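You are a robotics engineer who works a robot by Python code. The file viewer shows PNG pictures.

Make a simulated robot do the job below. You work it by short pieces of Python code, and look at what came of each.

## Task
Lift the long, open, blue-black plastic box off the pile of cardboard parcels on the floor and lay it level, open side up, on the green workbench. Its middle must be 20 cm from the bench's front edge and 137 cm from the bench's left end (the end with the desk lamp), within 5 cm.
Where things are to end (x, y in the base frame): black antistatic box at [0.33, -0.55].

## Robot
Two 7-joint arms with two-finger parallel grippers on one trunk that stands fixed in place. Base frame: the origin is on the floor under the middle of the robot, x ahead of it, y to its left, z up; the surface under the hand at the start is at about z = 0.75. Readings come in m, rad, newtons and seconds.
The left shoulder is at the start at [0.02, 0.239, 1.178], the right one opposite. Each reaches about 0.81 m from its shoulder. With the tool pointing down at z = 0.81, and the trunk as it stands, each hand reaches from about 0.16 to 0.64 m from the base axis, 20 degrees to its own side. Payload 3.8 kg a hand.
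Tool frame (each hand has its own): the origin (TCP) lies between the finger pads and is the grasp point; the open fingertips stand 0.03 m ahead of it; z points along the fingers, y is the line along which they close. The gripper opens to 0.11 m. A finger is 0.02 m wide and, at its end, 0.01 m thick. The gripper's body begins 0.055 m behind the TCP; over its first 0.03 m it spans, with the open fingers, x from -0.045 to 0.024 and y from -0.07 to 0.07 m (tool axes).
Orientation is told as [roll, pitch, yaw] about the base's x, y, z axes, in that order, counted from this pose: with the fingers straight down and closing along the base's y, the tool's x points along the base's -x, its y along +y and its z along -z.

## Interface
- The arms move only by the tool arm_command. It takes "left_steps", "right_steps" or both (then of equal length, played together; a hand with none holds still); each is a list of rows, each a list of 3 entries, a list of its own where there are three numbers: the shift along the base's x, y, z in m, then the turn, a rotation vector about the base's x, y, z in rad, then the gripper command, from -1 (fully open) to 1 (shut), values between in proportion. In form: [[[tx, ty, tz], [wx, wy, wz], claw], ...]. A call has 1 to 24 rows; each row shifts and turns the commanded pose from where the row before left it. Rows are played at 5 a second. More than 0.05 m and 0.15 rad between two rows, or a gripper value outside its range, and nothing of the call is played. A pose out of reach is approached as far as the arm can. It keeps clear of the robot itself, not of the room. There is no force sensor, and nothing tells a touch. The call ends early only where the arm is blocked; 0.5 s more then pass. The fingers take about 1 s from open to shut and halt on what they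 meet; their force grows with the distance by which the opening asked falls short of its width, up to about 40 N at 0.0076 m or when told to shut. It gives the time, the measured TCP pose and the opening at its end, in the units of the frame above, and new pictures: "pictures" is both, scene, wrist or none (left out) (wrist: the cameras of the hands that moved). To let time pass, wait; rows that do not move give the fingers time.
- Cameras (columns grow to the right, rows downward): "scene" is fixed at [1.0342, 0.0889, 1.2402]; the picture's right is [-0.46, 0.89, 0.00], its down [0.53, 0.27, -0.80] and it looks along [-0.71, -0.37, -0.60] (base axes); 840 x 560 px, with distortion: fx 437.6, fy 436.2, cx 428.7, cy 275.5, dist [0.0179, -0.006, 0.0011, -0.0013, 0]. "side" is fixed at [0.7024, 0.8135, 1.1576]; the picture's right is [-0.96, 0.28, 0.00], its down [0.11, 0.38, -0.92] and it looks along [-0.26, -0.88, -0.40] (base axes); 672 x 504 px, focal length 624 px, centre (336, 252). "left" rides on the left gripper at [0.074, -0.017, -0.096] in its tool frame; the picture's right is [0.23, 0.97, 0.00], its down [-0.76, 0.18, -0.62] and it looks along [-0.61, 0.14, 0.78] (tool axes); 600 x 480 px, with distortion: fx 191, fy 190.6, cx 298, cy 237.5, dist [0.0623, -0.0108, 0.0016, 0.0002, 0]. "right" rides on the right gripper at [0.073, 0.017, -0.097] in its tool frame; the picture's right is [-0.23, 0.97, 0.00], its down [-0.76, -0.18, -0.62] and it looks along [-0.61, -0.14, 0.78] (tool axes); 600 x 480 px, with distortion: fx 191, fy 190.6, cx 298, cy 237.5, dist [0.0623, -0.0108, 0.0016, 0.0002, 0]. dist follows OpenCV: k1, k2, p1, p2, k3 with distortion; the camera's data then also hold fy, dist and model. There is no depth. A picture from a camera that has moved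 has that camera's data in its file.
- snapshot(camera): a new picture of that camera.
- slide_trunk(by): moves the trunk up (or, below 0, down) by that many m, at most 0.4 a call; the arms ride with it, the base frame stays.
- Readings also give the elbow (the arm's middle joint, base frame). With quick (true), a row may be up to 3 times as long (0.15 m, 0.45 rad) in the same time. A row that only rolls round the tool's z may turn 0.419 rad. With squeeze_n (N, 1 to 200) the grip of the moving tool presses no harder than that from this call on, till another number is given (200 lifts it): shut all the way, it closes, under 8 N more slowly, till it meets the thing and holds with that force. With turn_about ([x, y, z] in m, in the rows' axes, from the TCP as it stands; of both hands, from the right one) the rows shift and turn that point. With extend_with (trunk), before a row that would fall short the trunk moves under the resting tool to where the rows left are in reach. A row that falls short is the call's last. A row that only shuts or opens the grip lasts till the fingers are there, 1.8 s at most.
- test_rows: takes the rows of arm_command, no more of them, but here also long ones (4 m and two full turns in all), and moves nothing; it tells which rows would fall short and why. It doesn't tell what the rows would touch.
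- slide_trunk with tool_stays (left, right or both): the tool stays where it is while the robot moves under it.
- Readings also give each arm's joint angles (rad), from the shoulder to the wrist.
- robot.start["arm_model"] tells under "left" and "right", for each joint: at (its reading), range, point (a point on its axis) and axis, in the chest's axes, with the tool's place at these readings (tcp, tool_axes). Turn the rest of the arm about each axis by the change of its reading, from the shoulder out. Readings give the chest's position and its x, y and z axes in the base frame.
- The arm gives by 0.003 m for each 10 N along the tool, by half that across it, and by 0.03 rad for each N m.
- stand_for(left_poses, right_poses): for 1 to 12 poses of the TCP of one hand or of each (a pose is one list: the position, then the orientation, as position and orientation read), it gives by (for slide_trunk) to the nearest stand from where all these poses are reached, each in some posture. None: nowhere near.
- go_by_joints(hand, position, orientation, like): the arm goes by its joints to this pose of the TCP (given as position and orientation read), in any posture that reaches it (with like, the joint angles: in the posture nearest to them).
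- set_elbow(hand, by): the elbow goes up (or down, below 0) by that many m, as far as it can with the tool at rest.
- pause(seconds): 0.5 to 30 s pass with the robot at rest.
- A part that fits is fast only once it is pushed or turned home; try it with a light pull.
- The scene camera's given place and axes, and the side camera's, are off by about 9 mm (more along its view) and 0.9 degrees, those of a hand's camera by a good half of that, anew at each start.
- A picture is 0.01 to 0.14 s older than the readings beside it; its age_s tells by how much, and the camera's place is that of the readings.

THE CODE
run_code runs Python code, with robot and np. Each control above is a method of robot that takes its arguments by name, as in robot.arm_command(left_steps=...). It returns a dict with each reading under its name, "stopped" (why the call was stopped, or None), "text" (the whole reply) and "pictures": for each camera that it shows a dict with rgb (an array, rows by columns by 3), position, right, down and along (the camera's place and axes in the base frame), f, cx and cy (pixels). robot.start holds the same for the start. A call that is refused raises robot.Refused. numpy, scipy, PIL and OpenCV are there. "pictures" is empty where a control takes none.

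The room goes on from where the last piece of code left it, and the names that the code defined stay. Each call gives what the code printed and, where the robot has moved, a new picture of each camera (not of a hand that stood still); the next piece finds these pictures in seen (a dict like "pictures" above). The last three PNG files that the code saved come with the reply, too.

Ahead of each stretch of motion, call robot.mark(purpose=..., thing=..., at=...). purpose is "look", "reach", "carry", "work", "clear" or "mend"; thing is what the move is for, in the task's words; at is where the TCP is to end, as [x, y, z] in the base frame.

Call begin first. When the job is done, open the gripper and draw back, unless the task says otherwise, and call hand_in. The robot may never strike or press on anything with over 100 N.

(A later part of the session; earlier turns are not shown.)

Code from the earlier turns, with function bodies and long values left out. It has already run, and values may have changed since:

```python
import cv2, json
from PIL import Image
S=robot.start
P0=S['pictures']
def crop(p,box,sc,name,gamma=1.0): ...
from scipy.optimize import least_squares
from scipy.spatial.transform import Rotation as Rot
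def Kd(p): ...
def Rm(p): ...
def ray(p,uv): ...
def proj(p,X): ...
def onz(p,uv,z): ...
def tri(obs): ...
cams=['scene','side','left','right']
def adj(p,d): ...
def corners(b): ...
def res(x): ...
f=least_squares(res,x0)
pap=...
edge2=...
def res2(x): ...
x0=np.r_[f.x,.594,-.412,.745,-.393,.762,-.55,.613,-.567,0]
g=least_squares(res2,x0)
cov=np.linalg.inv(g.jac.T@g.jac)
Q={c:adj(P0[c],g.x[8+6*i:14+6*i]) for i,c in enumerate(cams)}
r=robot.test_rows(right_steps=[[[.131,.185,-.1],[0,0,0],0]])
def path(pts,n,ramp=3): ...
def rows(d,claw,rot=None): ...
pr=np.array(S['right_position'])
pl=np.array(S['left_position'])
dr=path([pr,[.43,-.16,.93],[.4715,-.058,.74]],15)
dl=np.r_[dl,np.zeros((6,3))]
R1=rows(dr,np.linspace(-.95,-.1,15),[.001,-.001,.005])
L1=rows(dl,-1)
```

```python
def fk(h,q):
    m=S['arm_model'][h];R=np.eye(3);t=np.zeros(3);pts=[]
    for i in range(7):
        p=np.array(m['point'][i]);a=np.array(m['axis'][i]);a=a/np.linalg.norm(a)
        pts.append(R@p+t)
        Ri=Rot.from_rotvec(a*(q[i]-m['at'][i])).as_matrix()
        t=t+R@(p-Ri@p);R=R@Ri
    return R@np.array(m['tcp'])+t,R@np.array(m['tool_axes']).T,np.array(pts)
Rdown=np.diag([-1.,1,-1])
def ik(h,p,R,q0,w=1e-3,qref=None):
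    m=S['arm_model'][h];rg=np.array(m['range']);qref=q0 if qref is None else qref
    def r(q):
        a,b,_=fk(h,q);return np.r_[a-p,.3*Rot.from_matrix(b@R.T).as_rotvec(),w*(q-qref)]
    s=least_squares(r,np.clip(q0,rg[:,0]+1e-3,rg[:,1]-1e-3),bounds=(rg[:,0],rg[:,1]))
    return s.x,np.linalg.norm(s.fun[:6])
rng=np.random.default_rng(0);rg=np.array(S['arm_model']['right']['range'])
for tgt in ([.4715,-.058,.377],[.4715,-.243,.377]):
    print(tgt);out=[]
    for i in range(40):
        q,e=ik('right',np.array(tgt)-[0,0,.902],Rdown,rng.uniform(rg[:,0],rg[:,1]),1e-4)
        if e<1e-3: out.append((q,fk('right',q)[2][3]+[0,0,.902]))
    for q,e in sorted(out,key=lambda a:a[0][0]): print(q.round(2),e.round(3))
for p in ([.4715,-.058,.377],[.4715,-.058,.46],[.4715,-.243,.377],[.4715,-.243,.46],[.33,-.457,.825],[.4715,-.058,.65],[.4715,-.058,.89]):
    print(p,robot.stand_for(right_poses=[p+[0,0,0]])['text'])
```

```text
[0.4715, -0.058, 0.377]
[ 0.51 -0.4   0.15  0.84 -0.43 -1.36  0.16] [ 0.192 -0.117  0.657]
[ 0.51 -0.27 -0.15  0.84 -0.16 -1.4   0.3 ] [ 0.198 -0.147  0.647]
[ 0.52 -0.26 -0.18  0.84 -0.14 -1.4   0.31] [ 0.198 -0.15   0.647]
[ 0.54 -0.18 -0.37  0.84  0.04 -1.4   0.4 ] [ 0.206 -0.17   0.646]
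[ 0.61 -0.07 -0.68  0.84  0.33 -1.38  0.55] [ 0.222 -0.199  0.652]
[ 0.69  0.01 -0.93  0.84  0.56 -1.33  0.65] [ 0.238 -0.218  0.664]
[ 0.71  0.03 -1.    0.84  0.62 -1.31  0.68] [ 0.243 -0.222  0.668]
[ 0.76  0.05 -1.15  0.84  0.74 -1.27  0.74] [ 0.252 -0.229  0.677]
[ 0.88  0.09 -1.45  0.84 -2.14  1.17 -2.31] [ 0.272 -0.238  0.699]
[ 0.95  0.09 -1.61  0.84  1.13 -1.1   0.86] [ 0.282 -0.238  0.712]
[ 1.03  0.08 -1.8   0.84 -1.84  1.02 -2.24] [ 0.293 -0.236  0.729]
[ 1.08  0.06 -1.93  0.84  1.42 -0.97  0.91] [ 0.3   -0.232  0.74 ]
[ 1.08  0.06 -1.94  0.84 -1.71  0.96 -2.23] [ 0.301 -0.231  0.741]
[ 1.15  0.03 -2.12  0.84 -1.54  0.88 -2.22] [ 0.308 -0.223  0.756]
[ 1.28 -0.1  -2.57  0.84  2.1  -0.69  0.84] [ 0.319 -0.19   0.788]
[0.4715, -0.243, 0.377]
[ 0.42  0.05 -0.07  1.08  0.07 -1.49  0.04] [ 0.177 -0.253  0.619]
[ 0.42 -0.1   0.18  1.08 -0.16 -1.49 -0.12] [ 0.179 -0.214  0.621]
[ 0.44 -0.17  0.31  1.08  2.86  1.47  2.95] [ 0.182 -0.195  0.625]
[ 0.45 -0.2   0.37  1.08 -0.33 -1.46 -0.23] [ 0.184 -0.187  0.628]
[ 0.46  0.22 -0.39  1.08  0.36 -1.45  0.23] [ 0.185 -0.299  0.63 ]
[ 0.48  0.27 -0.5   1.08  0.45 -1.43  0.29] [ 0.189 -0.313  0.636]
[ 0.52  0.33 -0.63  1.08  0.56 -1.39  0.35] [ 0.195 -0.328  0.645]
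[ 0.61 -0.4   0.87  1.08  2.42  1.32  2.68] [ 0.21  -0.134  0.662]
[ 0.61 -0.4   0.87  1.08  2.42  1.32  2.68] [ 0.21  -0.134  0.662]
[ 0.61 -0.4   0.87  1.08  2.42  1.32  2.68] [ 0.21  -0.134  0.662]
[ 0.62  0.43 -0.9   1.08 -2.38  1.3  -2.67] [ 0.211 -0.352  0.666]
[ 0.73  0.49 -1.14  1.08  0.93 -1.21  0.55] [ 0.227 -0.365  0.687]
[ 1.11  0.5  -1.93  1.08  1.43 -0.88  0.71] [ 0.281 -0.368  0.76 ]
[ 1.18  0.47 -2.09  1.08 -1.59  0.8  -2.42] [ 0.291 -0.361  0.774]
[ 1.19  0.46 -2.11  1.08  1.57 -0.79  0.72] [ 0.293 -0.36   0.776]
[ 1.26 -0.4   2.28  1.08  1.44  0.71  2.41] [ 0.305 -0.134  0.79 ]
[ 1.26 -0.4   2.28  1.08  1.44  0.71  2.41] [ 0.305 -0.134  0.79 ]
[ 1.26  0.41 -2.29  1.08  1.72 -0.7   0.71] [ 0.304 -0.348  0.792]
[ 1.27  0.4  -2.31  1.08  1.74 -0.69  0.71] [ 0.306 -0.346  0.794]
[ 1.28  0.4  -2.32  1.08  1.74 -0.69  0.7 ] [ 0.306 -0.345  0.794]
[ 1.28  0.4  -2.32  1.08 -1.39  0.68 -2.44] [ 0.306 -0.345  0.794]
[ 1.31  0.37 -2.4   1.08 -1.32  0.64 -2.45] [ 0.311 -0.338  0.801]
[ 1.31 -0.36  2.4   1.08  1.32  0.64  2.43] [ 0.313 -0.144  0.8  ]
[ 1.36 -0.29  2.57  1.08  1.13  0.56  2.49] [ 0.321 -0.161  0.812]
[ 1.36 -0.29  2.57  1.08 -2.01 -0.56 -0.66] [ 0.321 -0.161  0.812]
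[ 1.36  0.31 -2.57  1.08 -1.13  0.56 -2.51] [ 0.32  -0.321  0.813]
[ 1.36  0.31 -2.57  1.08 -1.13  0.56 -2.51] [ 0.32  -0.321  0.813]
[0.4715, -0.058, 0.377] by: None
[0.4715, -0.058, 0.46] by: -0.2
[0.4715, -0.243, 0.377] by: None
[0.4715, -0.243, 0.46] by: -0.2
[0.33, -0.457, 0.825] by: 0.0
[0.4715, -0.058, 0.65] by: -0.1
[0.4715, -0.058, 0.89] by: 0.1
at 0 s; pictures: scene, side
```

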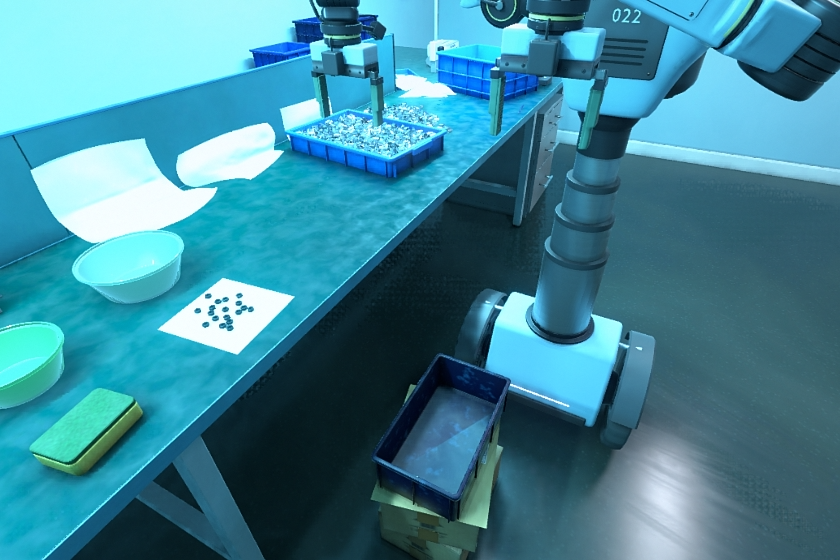

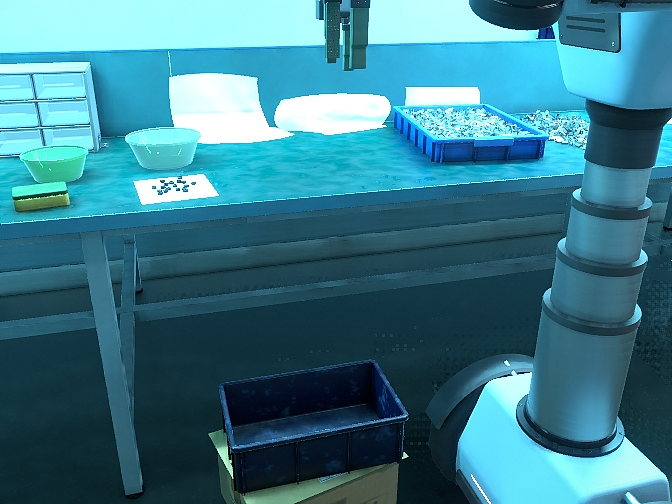

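```python
for mid in ([.36,-.30,.85],[.34,-.25,.85],[.30,-.2,.9],[.45,-.35,.85],[.5,-.35,.9],[.38,-.2,.8],[.34,-.4,.82]):
    dr=path([pr,mid,[.4715,-.058,.74]],15)
    print(mid,robot.test_rows(right_steps=rows(dr,0),left_steps=L1)['text'])
q0=np.array(S['right_joint angles'])
for ref in ([.95,.2,-1.5,1.1,1.1,-1.2,.8],[.7,.2,-1,1.1,.8,-1.3,.6],[1.1,.2,-1.8,1.1,1.4,-1.1,.8]):
    q1,e=ik('right',np.array([.4715,-.058,.74-1.177]),Rdown,np.array(ref),1e-4);print(q1.round(2),e)
    for t in np.linspace(0,1,9):
        a,R,pts=fk('right',q0+(q1-q0)*t);print('  ',(a+[0,0,1.177]).round(3),Rot.from_matrix(R@Rdown.T).as_rotvec().round(2),(pts[3]+[0,0,1.177]).round(3))
```

```text
[0.36, -0.3, 0.85] right hand would fall short: row 8, 9, 10, 11, 12, 13, 14, 15 (row 8: joint 1, 2 at its end (1 is at the shoulder); short by 0.005 m and 0.0 rad; another posture of the arm reaches the last pose; with extend_with the robot looks for a place from which the rows are in reach)
[0.34, -0.25, 0.85] right hand would fall short: row 9, 10, 11, 12, 13, 14, 15 (row 9: joint 1, 2 at its end (1 is at the shoulder); short by 0.04 m and 0.0 rad; another posture of the arm reaches the last pose; with extend_with the robot looks for a place from which the rows are in reach)
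[0.3, -0.2, 0.9] right hand would fall short: row 9, 10, 11, 12, 13, 14, 15 (row 9: joint 1, 2 at its end (1 is at the shoulder); short by 0.034 m and 0.0 rad; another posture of the arm reaches the last pose; with extend_with the robot looks for a place from which the rows are in reach)
[0.45, -0.35, 0.85] right hand would fall short: row 8, 9, 10, 11, 12, 13, 14, 15 (row 8: joint 1, 2 at its end (1 is at the shoulder); short by 0.019 m and 0.0 rad; another posture of the arm reaches the last pose; with extend_with the robot looks for a place from which the rows are in reach)
[0.5, -0.35, 0.9] right hand would fall short: row 8, 9, 10, 11, 12, 13, 14, 15 (row 8: joint 1, 2 at its end (1 is at the shoulder); short by 0.021 m and 0.0 rad; another posture of the arm reaches the last pose; with extend_with the robot looks for a place from which the rows are in reach)
[0.38, -0.2, 0.8] right hand would fall short: row 9, 10, 11, 12, 13, 14, 15 (row 9: joint 1, 2 at its end (1 is at the shoulder); short by 0.042 m and 0.0 rad; another posture of the arm reaches the last pose; with extend_with the robot looks for a place from which the rows are in reach)
[0.34, -0.4, 0.82] right hand would fall short: row 8, 9, 10, 11, 12, 13, 14, 15 (row 8: joint 1, 2 at its end (1 is at the shoulder); short by 0.016 m and 0.0 rad; another posture of the arm reaches the last pose; with extend_with the robot looks for a place from which the rows are in reach)
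[ 1.02  0.23 -1.49  1.2   1.08 -1.34  1.  ] 2.0514678351650127e-08
   [ 0.34  -0.428  1.018] [-0. -0. -0.] [ 0.074 -0.536  1.293]
   [ 0.34  -0.466  0.971] [ 0.1  -0.02 -0.22] [ 0.052 -0.557  1.228]
   [ 0.343 -0.47   0.906] [ 0.2   0.   -0.38] [ 0.05  -0.561  1.157]
   [ 0.355 -0.438  0.838] [ 0.28  0.06 -0.46] [ 0.069 -0.547  1.091]
   [ 0.374 -0.377  0.78 ] [ 0.32  0.13 -0.46] [ 0.106 -0.517  1.035]
   [ 0.398 -0.296  0.74 ] [ 0.32  0.18 -0.4 ] [ 0.154 -0.473  0.998]
   [ 0.421 -0.21   0.721] [ 0.26  0.19 -0.29] [ 0.207 -0.417  0.982]
   [ 0.445 -0.129  0.722] [ 0.15  0.13 -0.15] [ 0.256 -0.353  0.988]
   [ 0.472 -0.058  0.74 ] [0. 0. 0.] [ 0.295 -0.285  1.012]
[ 0.78  0.16 -1.04  1.2   0.72 -1.55  0.83] 2.1835056532550986e-08
   [ 0.34  -0.428  1.018] [-0. -0. -0.] [ 0.074 -0.536  1.293]
   [ 0.345 -0.471  0.975] [ 0.06 -0.04 -0.18] [ 0.054 -0.557  1.225]
   [ 0.35  -0.485  0.914] [ 0.13 -0.03 -0.31] [ 0.05  -0.56   1.153]
   [ 0.36  -0.466  0.847] [ 0.18  0.   -0.39] [ 0.064 -0.545  1.082]
   [ 0.379 -0.415  0.785] [ 0.21  0.06 -0.4 ] [ 0.093 -0.513  1.021]
   [ 0.403 -0.34   0.739] [ 0.21  0.11 -0.36] [ 0.133 -0.466  0.976]
   [ 0.429 -0.249  0.716] [ 0.18  0.12 -0.27] [ 0.178 -0.406  0.949]
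   [ 0.452 -0.153  0.717] [ 0.1   0.09 -0.14] [ 0.222 -0.338  0.944]
   [ 0.472 -0.058  0.74 ] [0. 0. 0.] [ 0.256 -0.264  0.957]
[ 1.2   0.22 -1.8   1.2   1.32 -1.16  1.07] 2.9707678890329563e-08
   [ 0.34  -0.428  1.018] [-0. -0. -0.] [ 0.074 -0.536  1.293]
   [ 0.338 -0.462  0.966] [ 0.14 -0.01 -0.25] [ 0.051 -0.557  1.227]
   [ 0.341 -0.456  0.898] [ 0.27  0.02 -0.41] [ 0.051 -0.56   1.156]
   [ 0.353 -0.412  0.829] [ 0.37  0.1  -0.49] [ 0.074 -0.546  1.089]
   [ 0.373 -0.34   0.774] [ 0.42  0.18 -0.49] [ 0.117 -0.515  1.038]
   [ 0.394 -0.254  0.74 ] [ 0.4   0.24 -0.42] [ 0.172 -0.469  1.008]
   [ 0.413 -0.172  0.724] [ 0.32  0.24 -0.29] [ 0.229 -0.413  1.002]
   [ 0.437 -0.106  0.724] [ 0.18  0.16 -0.15] [ 0.28  -0.349  1.019]
   [ 0.472 -0.058  0.74 ] [0. 0. 0.] [ 0.317 -0.281  1.055]
at 0 s; pictures: scene, side
```

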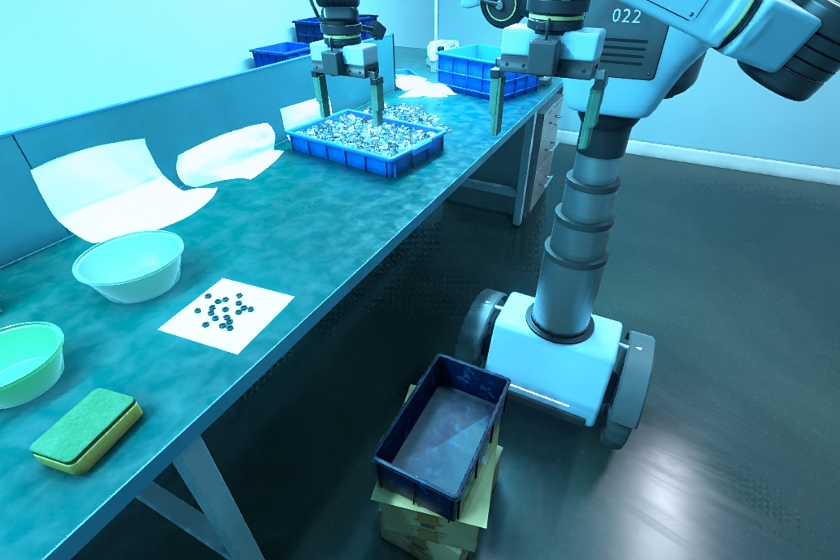

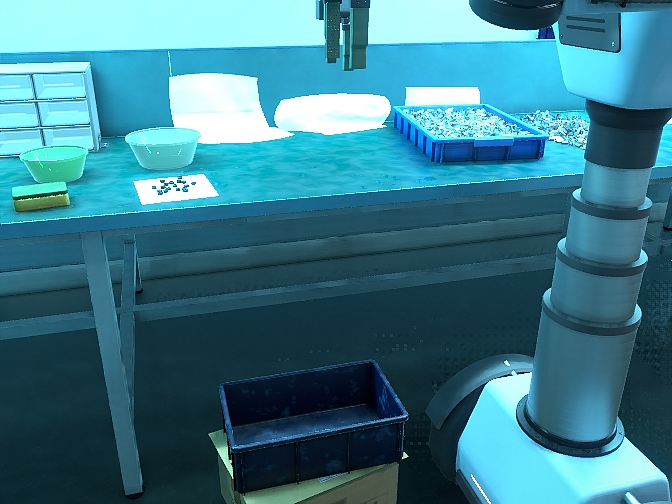

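```python
def ik_elb(p,ez,q0):
    def r(q):
        a,b,pts=fk('right',q);return np.r_[a-p,.3*Rot.from_matrix(b@Rdown.T).as_rotvec(),.1*(pts[3][2]-ez)]
    return least_squares(r,q0,bounds=(rg[:,0],rg[:,1])).x
zc=np.array([0,0,1.177])
dr=path([pr,[.43,-.13,.95],[.4715,-.058,.655]],17)
for drop in (0,.12,.18,.24):
    q=q0.copy()
    for s in np.linspace(0,drop,8): q=ik_elb(pr-zc,.115-s,q)
    print('drop',drop,q.round(2),(fk('right',q)[2][3]+zc).round(3))
    p=pr.copy()
    for i,d in enumerate(dr):
        for k in range(2):
            p=p+d/2;q,e=ik('right',p-zc,Rdown,q,1e-3)
        if i%4==0: print('   ',p.round(3),q.round(2),(fk('right',q)[2][3]+zc).round(3),round(e,4))
```

```text
drop 0 [-0.2   1.96  0.06  2.05  1.85 -1.26  0.49] [ 0.074 -0.537  1.292]
    [ 0.342 -0.419  1.018] [-0.25  1.98  0.09  2.06  1.85 -1.24  0.51] [ 0.081 -0.534  1.296] 0.0
    [ 0.381 -0.297  0.973] [-0.73  2.35  0.42  2.08  1.91 -0.93  0.84] [ 0.197 -0.46   1.333] 0.0
    [ 0.422 -0.175  0.882] [-1.15  2.57  0.71  1.93  1.73 -0.85  1.15] [ 0.286 -0.398  1.271] 0.0259
    [ 0.455 -0.091  0.754] [-1.15  2.57  0.58  2.    1.59 -0.58  1.25] [ 0.285 -0.401  1.268] 0.1665
    [ 0.472 -0.058  0.655] [-1.15  2.57  0.49  2.01  1.5  -0.45  1.3 ] [ 0.285 -0.403  1.266] 0.261
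drop 0.12 [-1.15  1.65  1.24  2.05  1.64 -1.63  0.55] [ 0.071 -0.558  1.189]
    [ 0.342 -0.419  1.018] [-1.15  1.67  1.23  2.06  1.64 -1.62  0.58] [ 0.078 -0.557  1.192] 0.0
    [ 0.381 -0.297  0.973] [-1.15  2.06  1.02  2.08  1.66 -1.32  0.93] [ 0.185 -0.511  1.234] 0.0
    [ 0.422 -0.175  0.882] [-1.15  2.57  0.71  1.93  1.73 -0.85  1.15] [ 0.286 -0.398  1.271] 0.0259
    [ 0.455 -0.091  0.754] [-1.15  2.57  0.58  2.    1.59 -0.58  1.25] [ 0.285 -0.401  1.268] 0.1665
    [ 0.472 -0.058  0.655] [-1.15  2.57  0.49  2.01  1.5  -0.45  1.3 ] [ 0.285 -0.403  1.266] 0.261
drop 0.18 [-1.15  1.64  1.24  2.05  1.64 -1.63  0.55] [ 0.071 -0.558  1.189]
    [ 0.342 -0.419  1.018] [-1.15  1.67  1.23  2.06  1.64 -1.62  0.58] [ 0.078 -0.557  1.192] 0.0
    [ 0.381 -0.297  0.973] [-1.15  2.06  1.02  2.08  1.66 -1.32  0.93] [ 0.185 -0.511  1.234] 0.0
    [ 0.422 -0.175  0.882] [-1.15  2.57  0.71  1.93  1.73 -0.85  1.15] [ 0.286 -0.398  1.271] 0.0259
    [ 0.455 -0.091  0.754] [-1.15  2.57  0.58  2.    1.59 -0.58  1.25] [ 0.285 -0.401  1.268] 0.1665
    [ 0.472 -0.058  0.655] [-1.15  2.57  0.49  2.01  1.5  -0.45  1.3 ] [ 0.285 -0.403  1.266] 0.261
drop 0.24 [-1.15  1.64  1.24  2.05  1.64 -1.63  0.55] [ 0.071 -0.558  1.189]
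    [ 0.342 -0.419  1.018] [-1.15  1.67  1.23  2.06  1.64 -1.62  0.58] [ 0.078 -0.557  1.192] 0.0
    [ 0.381 -0.297  0.973] [-1.15  2.06  1.02  2.08  1.66 -1.32  0.93] [ 0.185 -0.511  1.234] 0.0
    [ 0.422 -0.175  0.882] [-1.15  2.57  0.71  1.93  1.73 -0.85  1.15] [ 0.286 -0.398  1.271] 0.0259
    [ 0.455 -0.091  0.754] [-1.15  2.57  0.58  2.    1.59 -0.58  1.25] [ 0.285 -0.401  1.268] 0.1665
    [ 0.472 -0.058  0.655] [-1.15  2.57  0.49  2.01  1.5  -0.45  1.3 ] [ 0.285 -0.403  1.266] 0.261
at 0 s; pictures: none, as the robot has not moved
```

```python
H=np.array([.4715,-.058,.86])
for ref in ([1.2,.2,-1.3,1.4,.9,-1.7,1.],[1.0,.1,-1.0,1.4,.7,-1.8,.9],[1.4,.25,-1.6,1.4,1.2,-1.5,1.1]):
    q1,e=ik('right',H-zc,Rdown,np.array(ref),1e-4);print(q1.round(2),e)
    for t in np.linspace(0,1,7):
        a,R,pts=fk('right',q0+(q1-q0)*t);print('  ',(a+zc).round(3),Rot.from_matrix(R@Rdown.T).as_rotvec().round(2),(pts[3]+zc).round(3))
    q=q1.copy()
    for z in np.linspace(.86,.652,12): q,e=ik('right',np.r_[H[:2],z]-zc,Rdown,q,1e-3)
    print('  low',q.round(2),(fk('right',q)[2][3]+zc-[0,0,.275]).round(3),e)
dl=path([pl,[.43,.20,1.074]],8,2);L1=rows(dl,-1)
print(np.linalg.norm(dl,axis=1).round(3),robot.test_rows(left_steps=L1)['text'])
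```

```text
[ 1.06  0.29 -1.22  1.45  1.06 -1.69  1.05] 1.2494961347103049e-08
   [ 0.34  -0.428  1.018] [-0. -0. -0.] [ 0.074 -0.536  1.293]
   [ 0.338 -0.462  0.967] [ 0.11 -0.01 -0.24] [ 0.049 -0.56   1.209]
   [ 0.349 -0.442  0.9  ] [ 0.22  0.04 -0.36] [ 0.061 -0.555  1.12 ]
   [ 0.379 -0.373  0.844] [ 0.29  0.11 -0.38] [ 0.106 -0.523  1.047]
   [ 0.417 -0.273  0.818] [ 0.28  0.16 -0.3 ] [ 0.173 -0.466  1.005]
   [ 0.45  -0.162  0.825] [ 0.18  0.13 -0.16] [ 0.245 -0.39   1.   ]
   [ 0.472 -0.058  0.86 ] [-0.  0. -0.] [ 0.301 -0.303  1.03 ]
  low [ 0.84  0.08 -1.34  0.84  0.91 -1.2   0.8 ] [ 0.265 -0.236  0.691] 1.668607898011349e-06
[ 0.88  0.19 -0.94  1.45  0.81 -1.85  0.92] 9.885192974285988e-09
   [ 0.34  -0.428  1.018] [-0. -0. -0.] [ 0.074 -0.536  1.293]
   [ 0.34  -0.466  0.968] [ 0.08 -0.02 -0.2 ] [ 0.05  -0.56   1.204]
   [ 0.351 -0.454  0.9  ] [ 0.16  0.02 -0.32] [ 0.059 -0.553  1.111]
   [ 0.379 -0.393  0.84 ] [ 0.21  0.08 -0.34] [ 0.099 -0.517  1.032]
   [ 0.417 -0.295  0.809] [ 0.21  0.13 -0.27] [ 0.16  -0.454  0.98 ]
   [ 0.452 -0.177  0.817] [ 0.14  0.11 -0.14] [ 0.226 -0.372  0.965]
   [ 0.472 -0.058  0.86 ] [-0.  0. -0.] [ 0.279 -0.277  0.986]
  low [ 0.73  0.04 -1.06  0.84  0.67 -1.29  0.7 ] [ 0.247 -0.225  0.671] 1.6300850639119894e-06
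[ 1.29  0.33 -1.56  1.45  1.31 -1.46  1.14] 7.3240180428989025e-09
   [ 0.34  -0.428  1.018] [-0. -0. -0.] [ 0.074 -0.536  1.293]
   [ 0.336 -0.456  0.964] [ 0.16 -0.01 -0.27] [ 0.048 -0.56   1.21 ]
   [ 0.351 -0.424  0.897] [ 0.31  0.05 -0.41] [ 0.063 -0.555  1.124]
   [ 0.383 -0.342  0.846] [ 0.39  0.14 -0.41] [ 0.117 -0.524  1.058]
   [ 0.418 -0.237  0.826] [ 0.37  0.19 -0.31] [ 0.192 -0.469  1.029]
   [ 0.446 -0.136  0.833] [ 0.23  0.16 -0.15] [ 0.268 -0.397  1.041]
   [ 0.472 -0.058  0.86 ] [-0.  0.  0.] [ 0.323 -0.314  1.09 ]
  low [ 0.97  0.09 -1.67  0.84  1.19 -1.08  0.88] [ 0.286 -0.238  0.717] 1.7551320090281263e-06
[0.013 0.033 0.038 0.038 0.038 0.038 0.033 0.013] every row is in reach
at 0 s; pictures: scene, side
```

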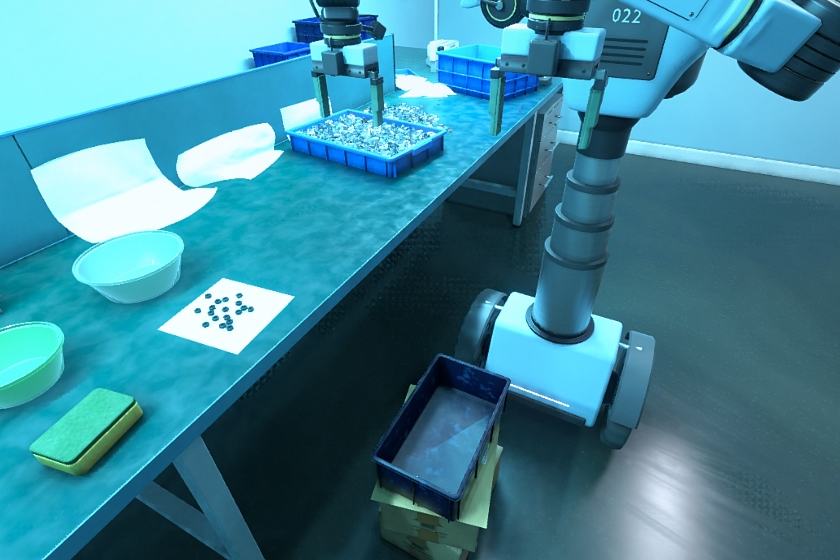

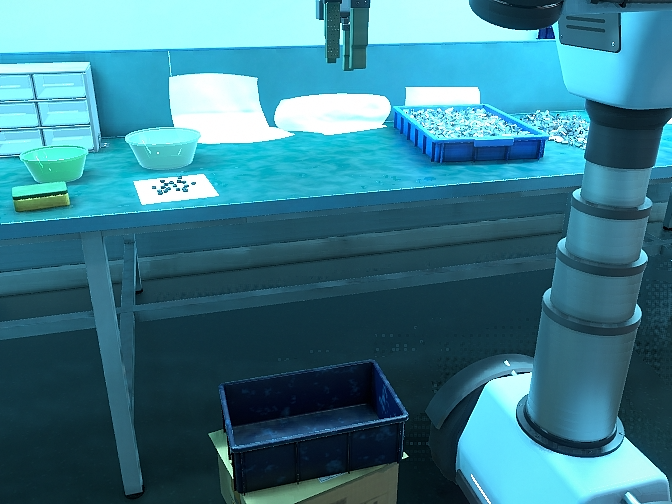

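```python
def show(r):
    print(r['stopped']);print(r['text'])
robot.mark(purpose="clear",thing="room above the black antistatic box",at=[.43,.20,1.074])
r=robot.arm_command(left_steps=L1);print(r['stopped'],r['left_position'])
if r['stopped'] is None:
    robot.mark(purpose="reach",thing="black antistatic box",at=[.4715,-.058,.377])
    H=np.array([.4715,-.058,.88])
    q1,e=ik('right',H-zc,Rdown,np.array([1.1,.29,-1.22,1.45,1.06,-1.69,1.05]),1e-4)
    r=robot.go_by_joints(hand='right',position=list(map(float,H)),orientation=[0,0,.004],like=list(map(float,q1)));show(r)
```

```text
None [0.4285, 0.2029, 1.0743]
None
time_s: 5.7
left_position: [0.4292, 0.2011, 1.0754]
left_orientation: [-0.001, 0.0, 0.001]
left_gripper_width: 0.1101
left_joint angles: [1.662, 0.784, -1.415, 1.855, 1.695, -1.763, 1.087]
left_elbow: [0.2647, 0.4471, 1.2052]
right_position: [0.4706, -0.0577, 0.8796]
right_orientation: [-0.002, -0.002, 0.002]
right_gripper_width: 0.1103
right_joint angles: [1.068, 0.283, -1.18, 1.48, 1.061, -1.738, 1.056]
right_elbow: [0.3048, -0.3062, 1.0375]
trunk travel left (down, up): [-0.275, 0.295]
chest position: [-0.0005, 0.0001, 1.1781]
chest axes: [[1.0, 0.0, 0.0], [0.0, 1.0, 0.0001], [0.0, -0.0001, 1.0]]
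at 6 s; pictures: scene, right, left, side
```

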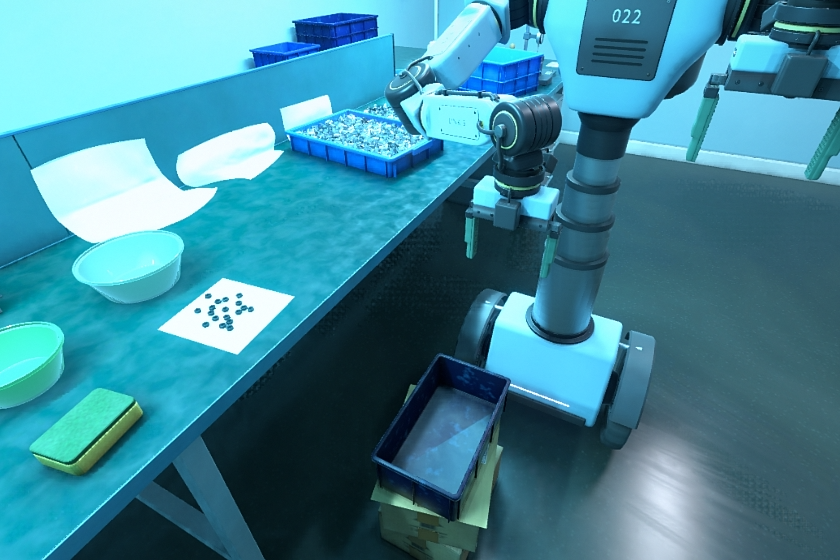

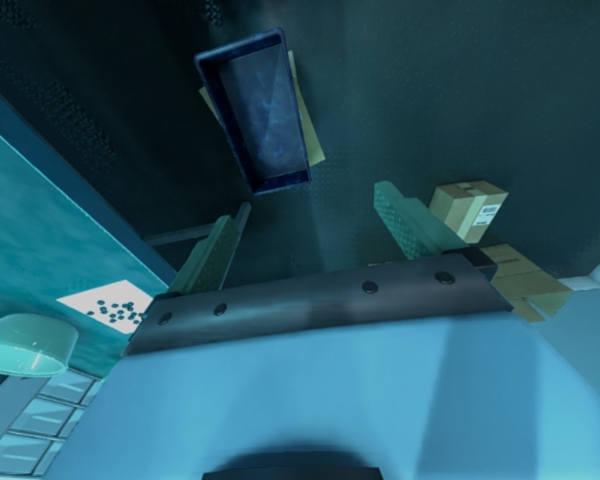

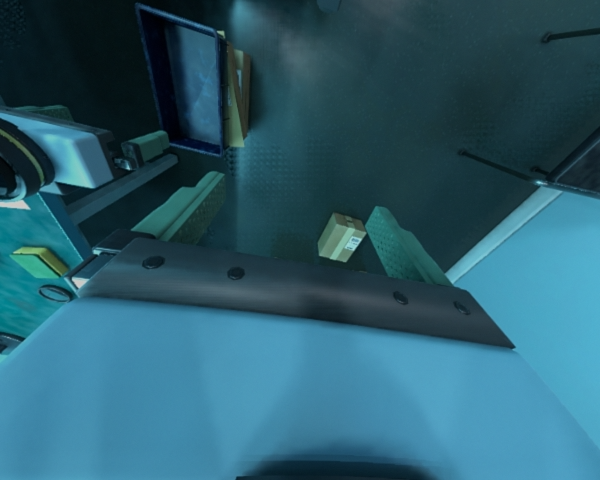

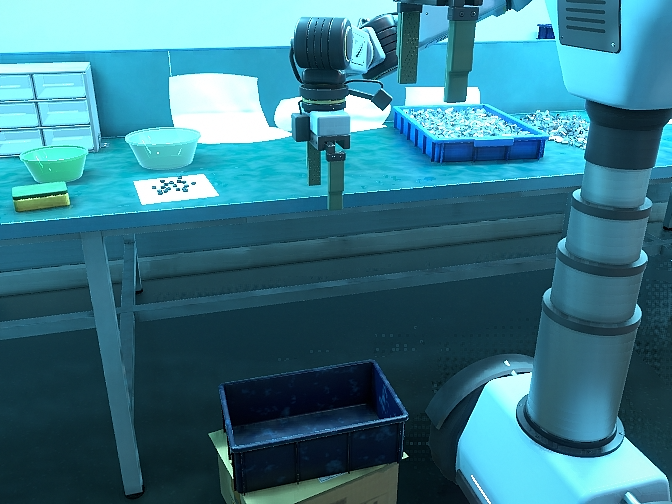

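```python
P1=dict(seen)
d=path([[.4715,-.058,.88],[.4715,-.058,.657]],8,2.5)
R2=rows(d,np.linspace(-.9,-.1,8))
t=robot.test_rows(right_steps=R2)['text'];print(t)
if 'every row' in t:
    r=robot.arm_command(right_steps=R2);show(r)
    if r['stopped'] is None and r['right_elbow'][1]>-.26:
        r=robot.slide_trunk(by=-.195);show(r)
```

```text
every row is in reach
None
time_s: 7.7
left_position: [0.4292, 0.2012, 1.0754]
left_orientation: [-0.001, 0.0, 0.001]
left_gripper_width: 0.1101
left_joint angles: [1.658, 0.784, -1.417, 1.855, 1.693, -1.761, 1.089]
left_elbow: [0.2705, 0.4479, 1.2075]
right_position: [0.4716, -0.0581, 0.6567]
right_orientation: [0.004, 0.003, 0.004]
right_gripper_width: 0.06
right_joint angles: [0.824, 0.086, -1.297, 0.857, 0.878, -1.227, 0.785]
right_elbow: [0.2614, -0.2395, 0.963]
right joints allow a turn about the tool's z of: [2.618, -3.84]
trunk travel left (down, up): [-0.275, 0.295]
chest position: [0.0005, 0.0001, 1.1793]
chest axes: [[1.0, 0.0, 0.0], [0.0, 1.0, 0.0], [0.0, 0.0, 1.0]]
None
time_s: 10.7
left_position: [0.4291, 0.2008, 0.8803]
left_orientation: [-0.001, 0.0, 0.001]
left_gripper_width: 0.1101
left_joint angles: [1.648, 0.784, -1.405, 1.857, 1.686, -1.766, 1.089]
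left_elbow: [0.2695, 0.4437, 1.0066]
right_position: [0.4701, -0.0585, 0.4619]
right_orientation: [0.004, 0.001, 0.002]
right_gripper_width: 0.06
right_joint angles: [0.833, 0.086, -1.321, 0.85, 0.897, -1.213, 0.792]
right_elbow: [0.2677, -0.2405, 0.7712]
trunk travel left (down, up): [-0.08, 0.49]
chest position: [-0.0004, -0.0002, 0.9861]
chest axes: [[1.0, 0.0, -0.0001], [0.0, 1.0, 0.0], [0.0001, 0.0, 1.0]]
at 11 s; pictures: scene, right, left, side
```

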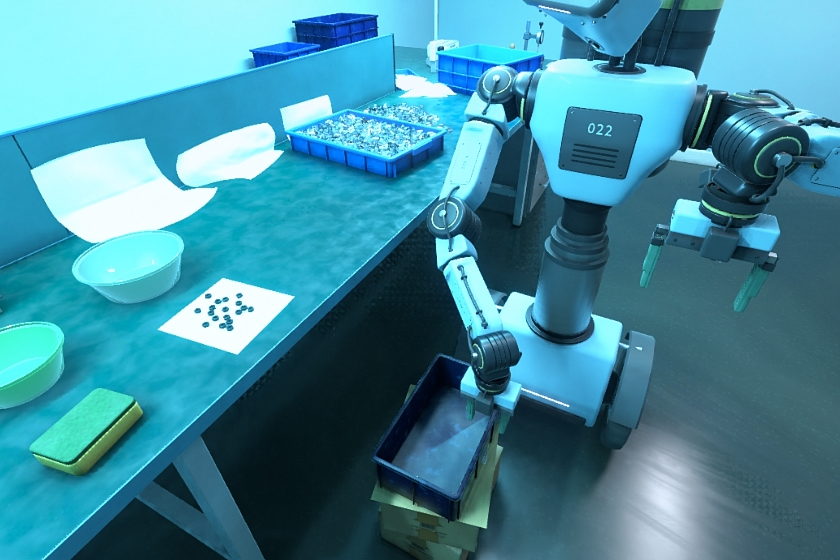

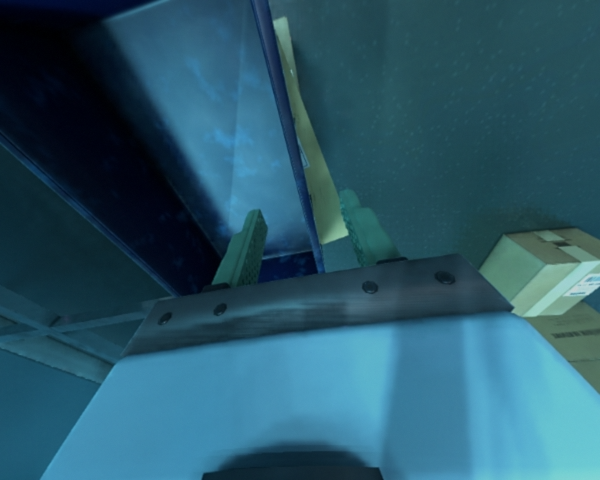

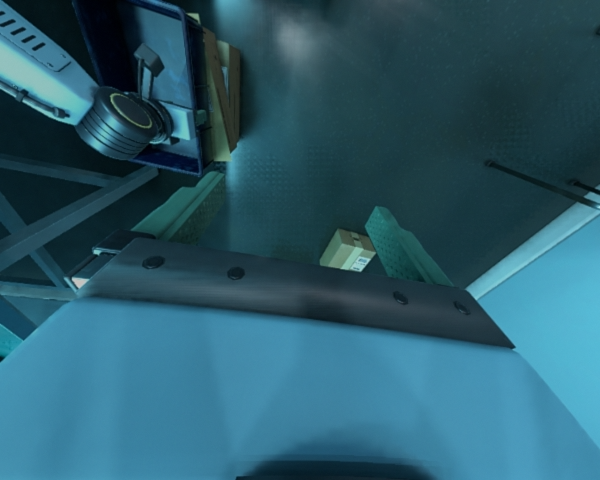

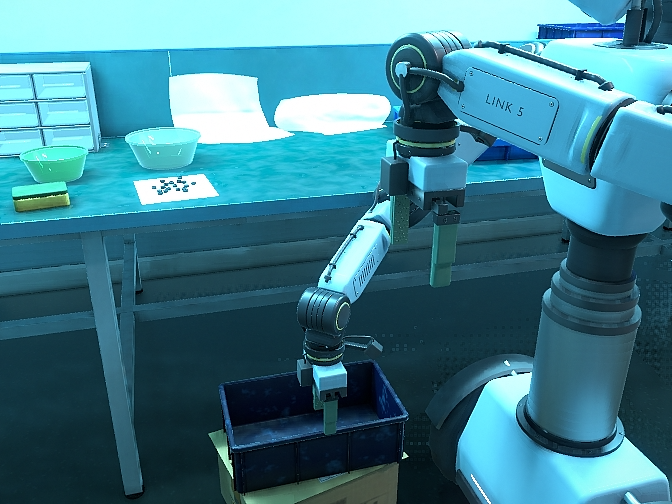

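```python
P2=dict(seen)
def overlay(p,segs,name,sc=2,box=None,gamma=.6):
    im=(255*(p['rgb']/255.)**gamma).astype(np.uint8);im=cv2.resize(im,None,fx=sc,fy=sc,interpolation=cv2.INTER_CUBIC)
    for a,b,col in segs:
        X=np.linspace(a,b,25);c=(X-p['position'])@Rm(p).T;ok=(c[:,2]>.02)&(np.hypot(c[:,0],c[:,1])<2*c[:,2])
        if ok.sum():
            for u in proj(p,X[ok]): cv2.circle(im,tuple(np.round((u+.5)*sc-.5).astype(int)),1,col,-1)
    if box: im=im[box[1]*sc:box[3]*sc,box[0]*sc:box[2]*sc]
    Image.fromarray(im).save(name)
C=corners(g.x[:6]);segs=[(C[a],C[b],(255,0,0)) for a,b in('AB','BC','CD','DA')]
tcp=np.array(r['right_position']);segs+=[(tcp+[0,s*.03,-.03],tcp+[0,s*.03,.03],(255,255,0)) for s in(-1,1)]
overlay(P2['right'],segs,'a.png',3,(0,0,420,320))
for uv in [(252,0),(268,0),(290,162),(301,162),(316,268),(324,268)]: print(uv,onz(P2['right'],uv,.402).round(4))
overlay(adj(P2['side'],g.x[14:20]),segs,'b.png',5,(200,330,430,500))
```

```text
(252, 0) [ 0.3629 -0.0566  0.402 ]
(268, 0) [ 0.3647 -0.0486  0.402 ]
(290, 162) [ 0.4444 -0.0577  0.402 ]
(301, 162) [ 0.4464 -0.0491  0.402 ]
(316, 268) [ 0.5722 -0.0584  0.402 ]
(324, 268) [ 0.5744 -0.049   0.402 ]
at 11 s; pictures: a.png, b.png
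```

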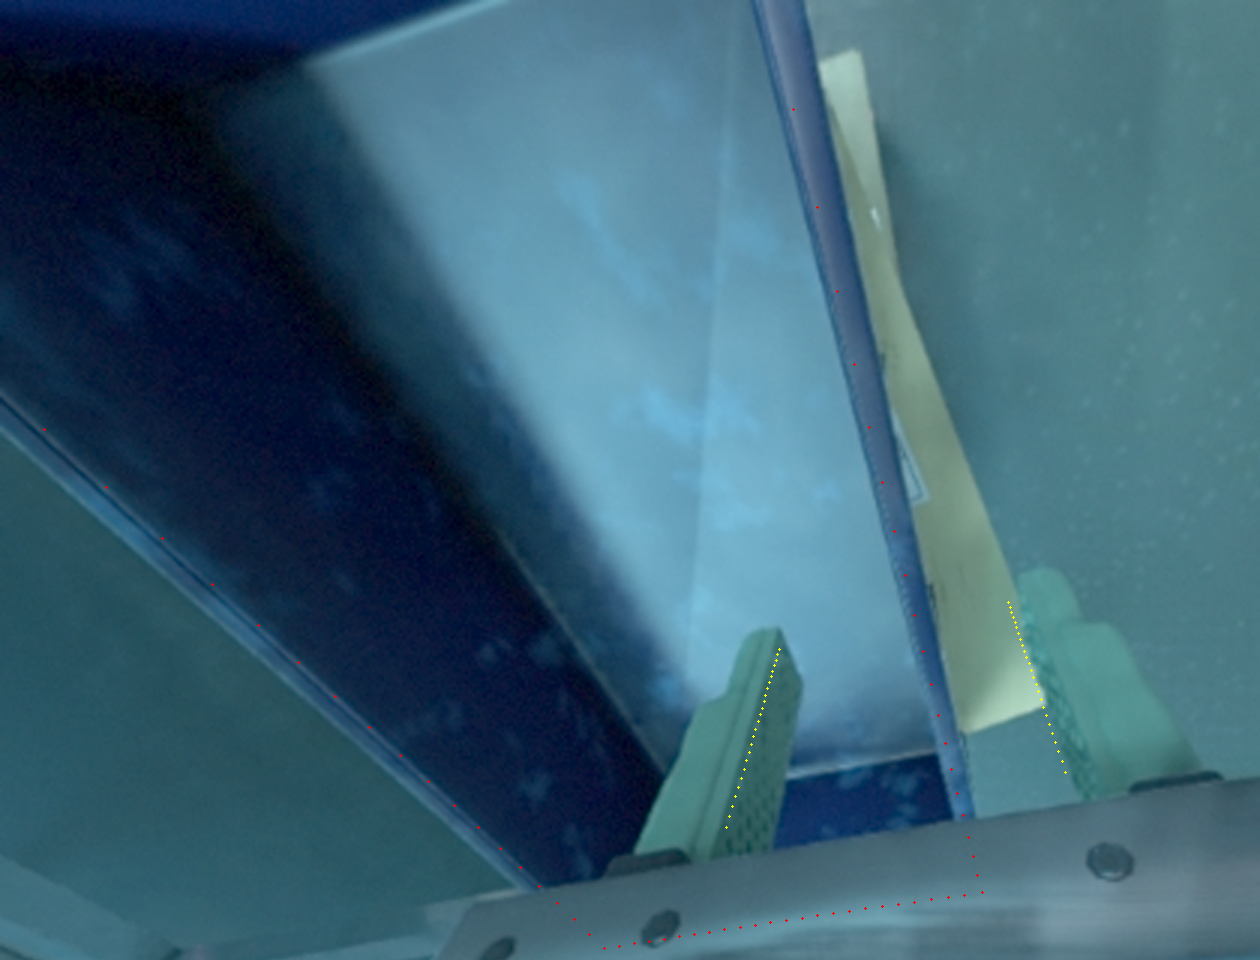

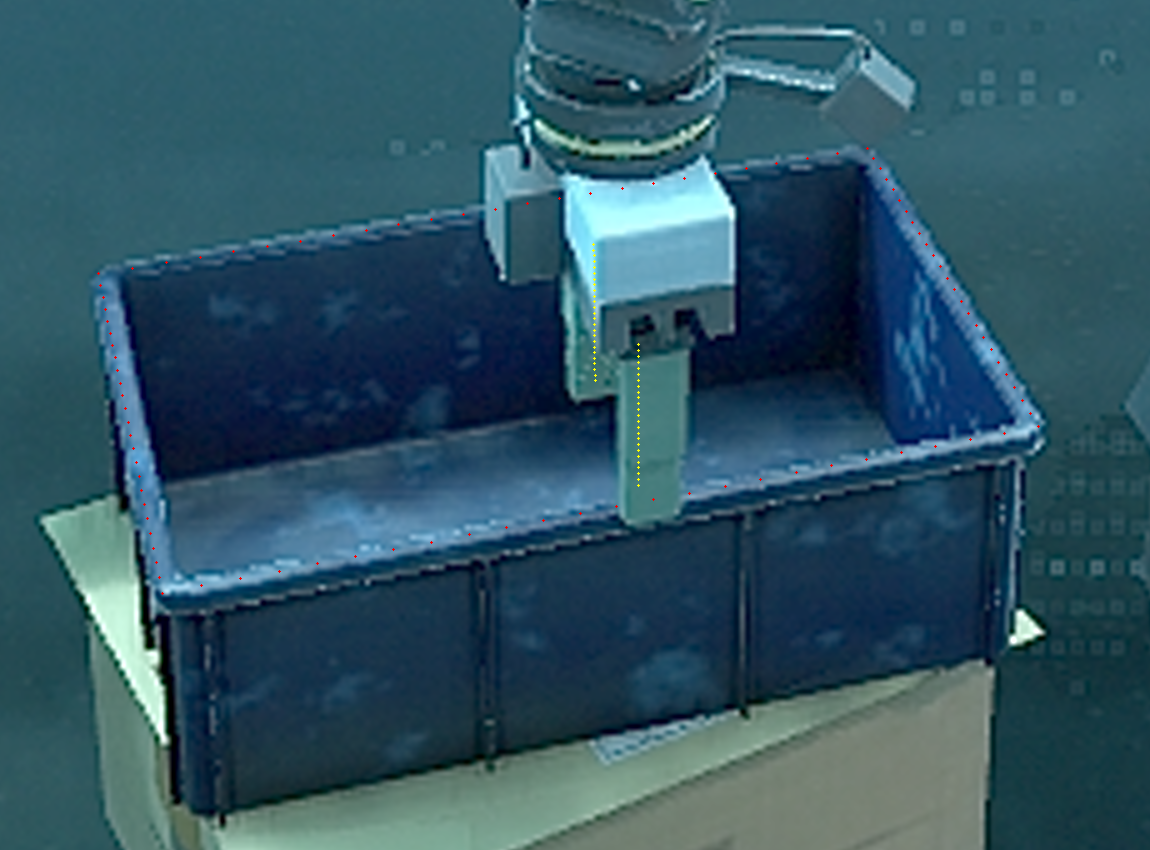

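```python
r=robot.slide_trunk(by=-.078);show(r)
if r['stopped'] is None:
    p=np.array(r['right_position']);d=np.array([.4715,-.055,.377])-p
    R3=rows(np.array([d/2,d/2]),[0.1,.4])+[[[0,0,0],[0,0,0],1.]]
    r=robot.arm_command(right_steps=R3);show(r)
```

```text
None
time_s: 12.3
left_position: [0.4286, 0.2002, 0.8017]
left_orientation: [-0.001, 0.0, 0.001]
left_gripper_width: 0.1101
left_joint angles: [1.646, 0.784, -1.403, 1.857, 1.686, -1.766, 1.089]
left_elbow: [0.2675, 0.4476, 0.9335]
right_position: [0.4733, -0.059, 0.3831]
right_orientation: [0.004, 0.001, 0.002]
right_gripper_width: 0.06
right_joint angles: [0.833, 0.086, -1.325, 0.848, 0.899, -1.211, 0.792]
right_elbow: [0.2629, -0.2377, 0.6927]
trunk travel left (down, up): [-0.002, 0.568]
chest position: [-0.0003, -0.0009, 0.9072]
chest axes: [[1.0, 0.0, -0.0001], [0.0, 1.0, 0.0], [0.0001, 0.0, 1.0]]
None
time_s: 13.8
left_position: [0.4292, 0.2024, 0.8015]
left_orientation: [-0.001, 0.0, 0.001]
left_gripper_width: 0.1101
left_joint angles: [1.644, 0.784, -1.405, 1.857, 1.684, -1.765, 1.089]
left_elbow: [0.2675, 0.4476, 0.9335]
right_position: [0.4691, -0.0556, 0.3769]
right_orientation: [-0.002, -0.001, 0.001]
right_gripper_width: 0.0085
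right_joint angles: [0.827, 0.061, -1.328, 0.812, 0.888, -1.197, 0.789]
right_elbow: [0.2616, -0.2322, 0.6958]
right joints allow a turn about the tool's z of: [2.618, -3.84]
trunk travel left (down, up): [-0.002, 0.568]
chest position: [-0.0004, -0.0009, 0.9071]
chest axes: [[1.0, 0.0, 0.0], [0.0, 1.0, 0.0], [0.0, 0.0, 1.0]]
at 14 s; pictures: scene, right, left, side
```

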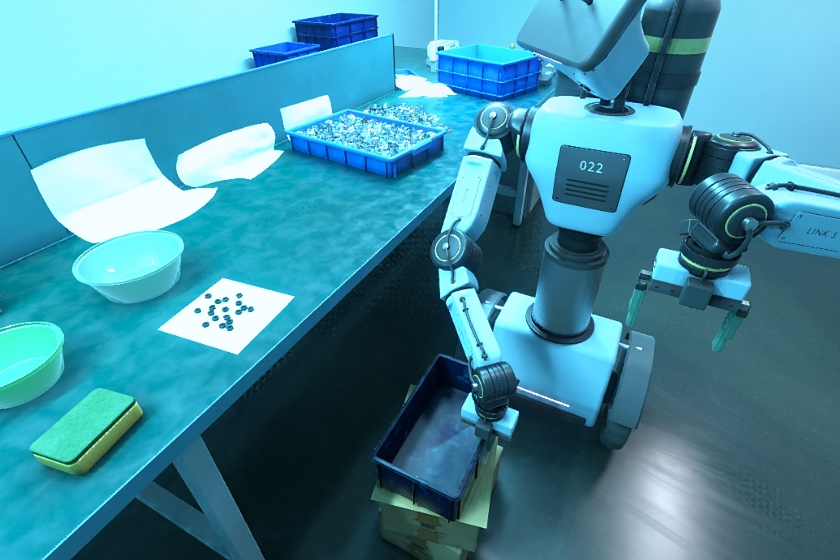

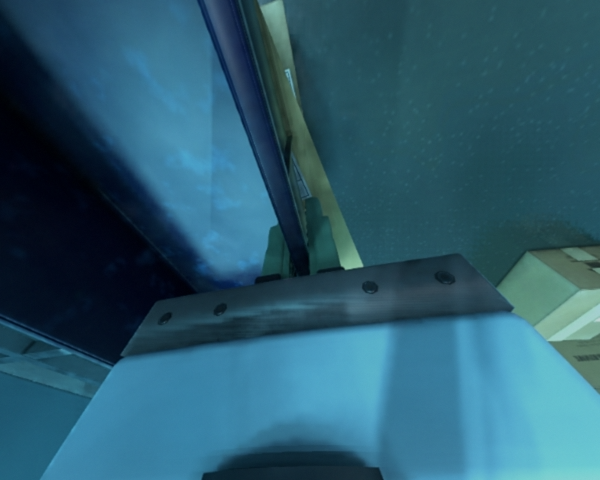

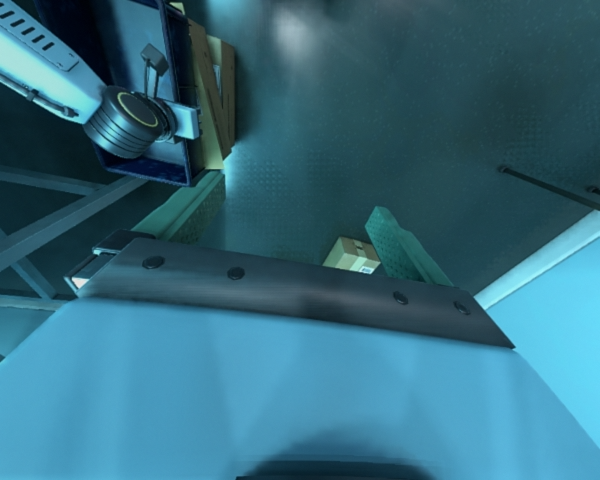

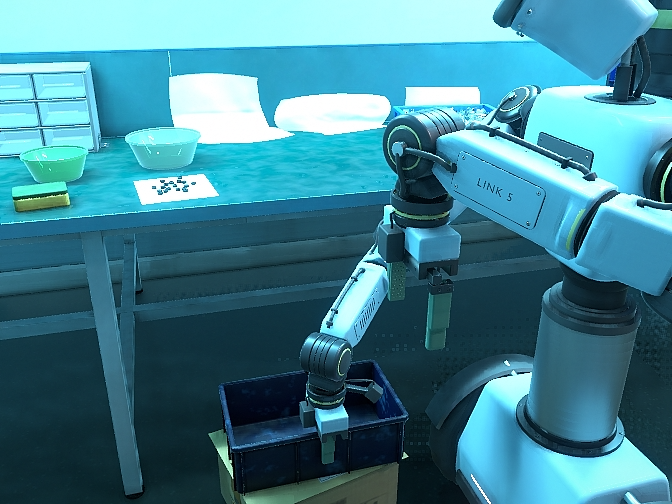

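```python
P3=dict(seen);grasp=np.array(r['right_position'])
robot.mark(purpose="carry",thing="black antistatic box",at=[.33,-.454,.829])
r=robot.slide_trunk(by=.07);show(r)
```

```text
None
time_s: 15.2
left_position: [0.429, 0.2006, 0.8709]
left_orientation: [-0.001, 0.002, 0.001]
left_gripper_width: 0.1101
left_joint angles: [1.653, 0.784, -1.407, 1.854, 1.691, -1.768, 1.087]
left_elbow: [0.2673, 0.4472, 0.9991]
right_position: [0.4701, -0.0533, 0.447]
right_orientation: [0.0, -0.001, 0.002]
right_gripper_width: 0.0084
right_joint angles: [0.829, 0.066, -1.326, 0.826, 0.89, -1.206, 0.794]
right_elbow: [0.2669, -0.2303, 0.7633]
trunk travel left (down, up): [-0.072, 0.498]
chest position: [0.0009, -0.0007, 0.9745]
chest axes: [[1.0, 0.0, -0.0003], [0.0, 1.0, 0.0001], [0.0003, -0.0001, 1.0]]
at 15 s; pictures: scene, right, left, side
```

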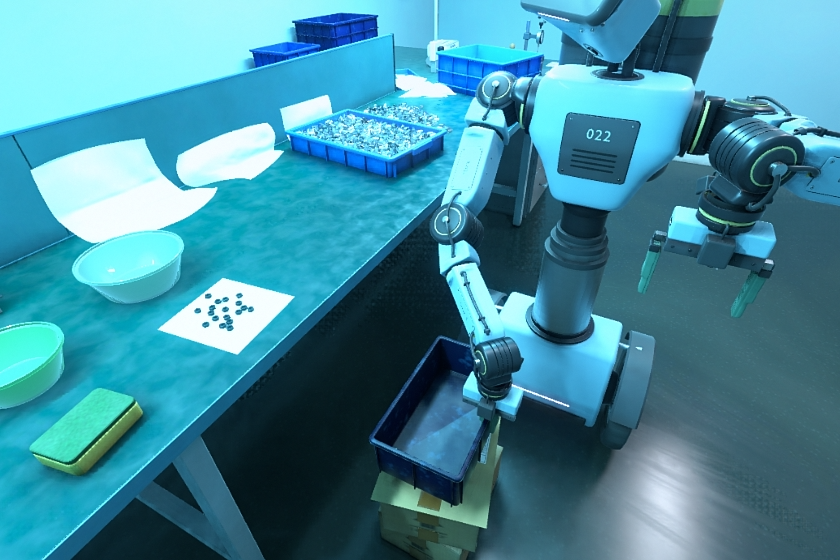

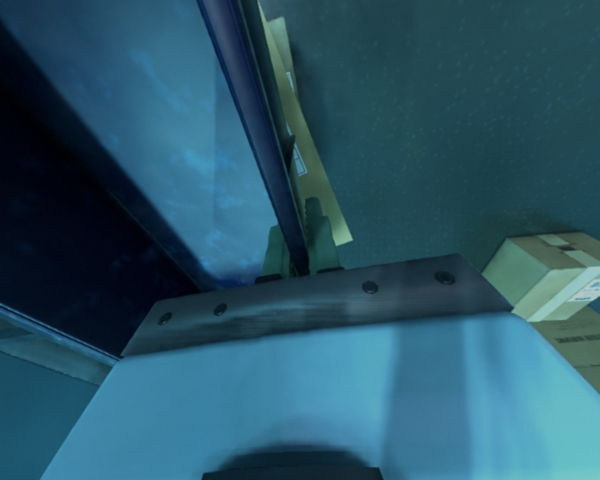

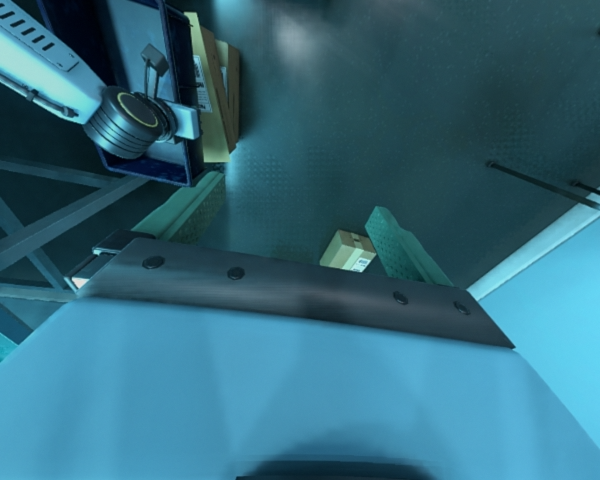

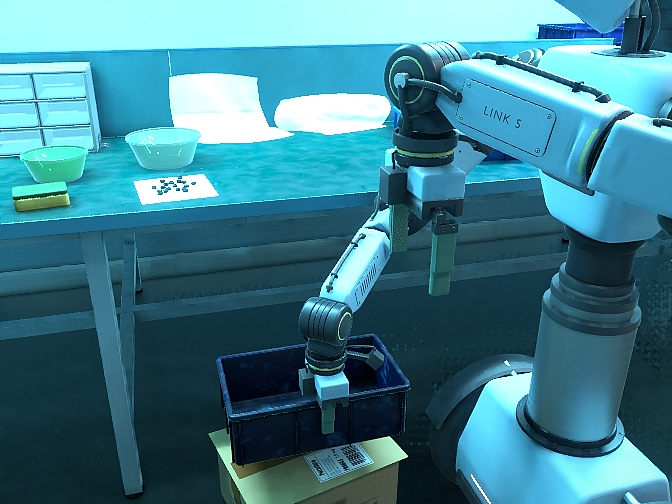

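```python
r=robot.slide_trunk(by=.4);show(r)
```

```text
None
time_s: 21.4
left_position: [0.4279, 0.2004, 1.27]
left_orientation: [-0.001, 0.002, 0.001]
left_gripper_width: 0.1101
left_joint angles: [1.66, 0.784, -1.412, 1.854, 1.696, -1.766, 1.087]
left_elbow: [0.2673, 0.446, 1.3975]
right_position: [0.469, -0.0538, 0.8465]
right_orientation: [0.0, -0.001, 0.002]
right_gripper_width: 0.0084
right_joint angles: [0.833, 0.07, -1.333, 0.833, 0.897, -1.206, 0.798]
right_elbow: [0.2658, -0.2322, 1.1593]
trunk travel left (down, up): [-0.472, 0.098]
chest position: [0.0011, -0.0007, 1.3729]
chest axes: [[1.0, 0.0, -0.0004], [0.0, 1.0, 0.0002], [0.0004, -0.0002, 1.0]]
at 21 s; pictures: scene, right, left, side
```

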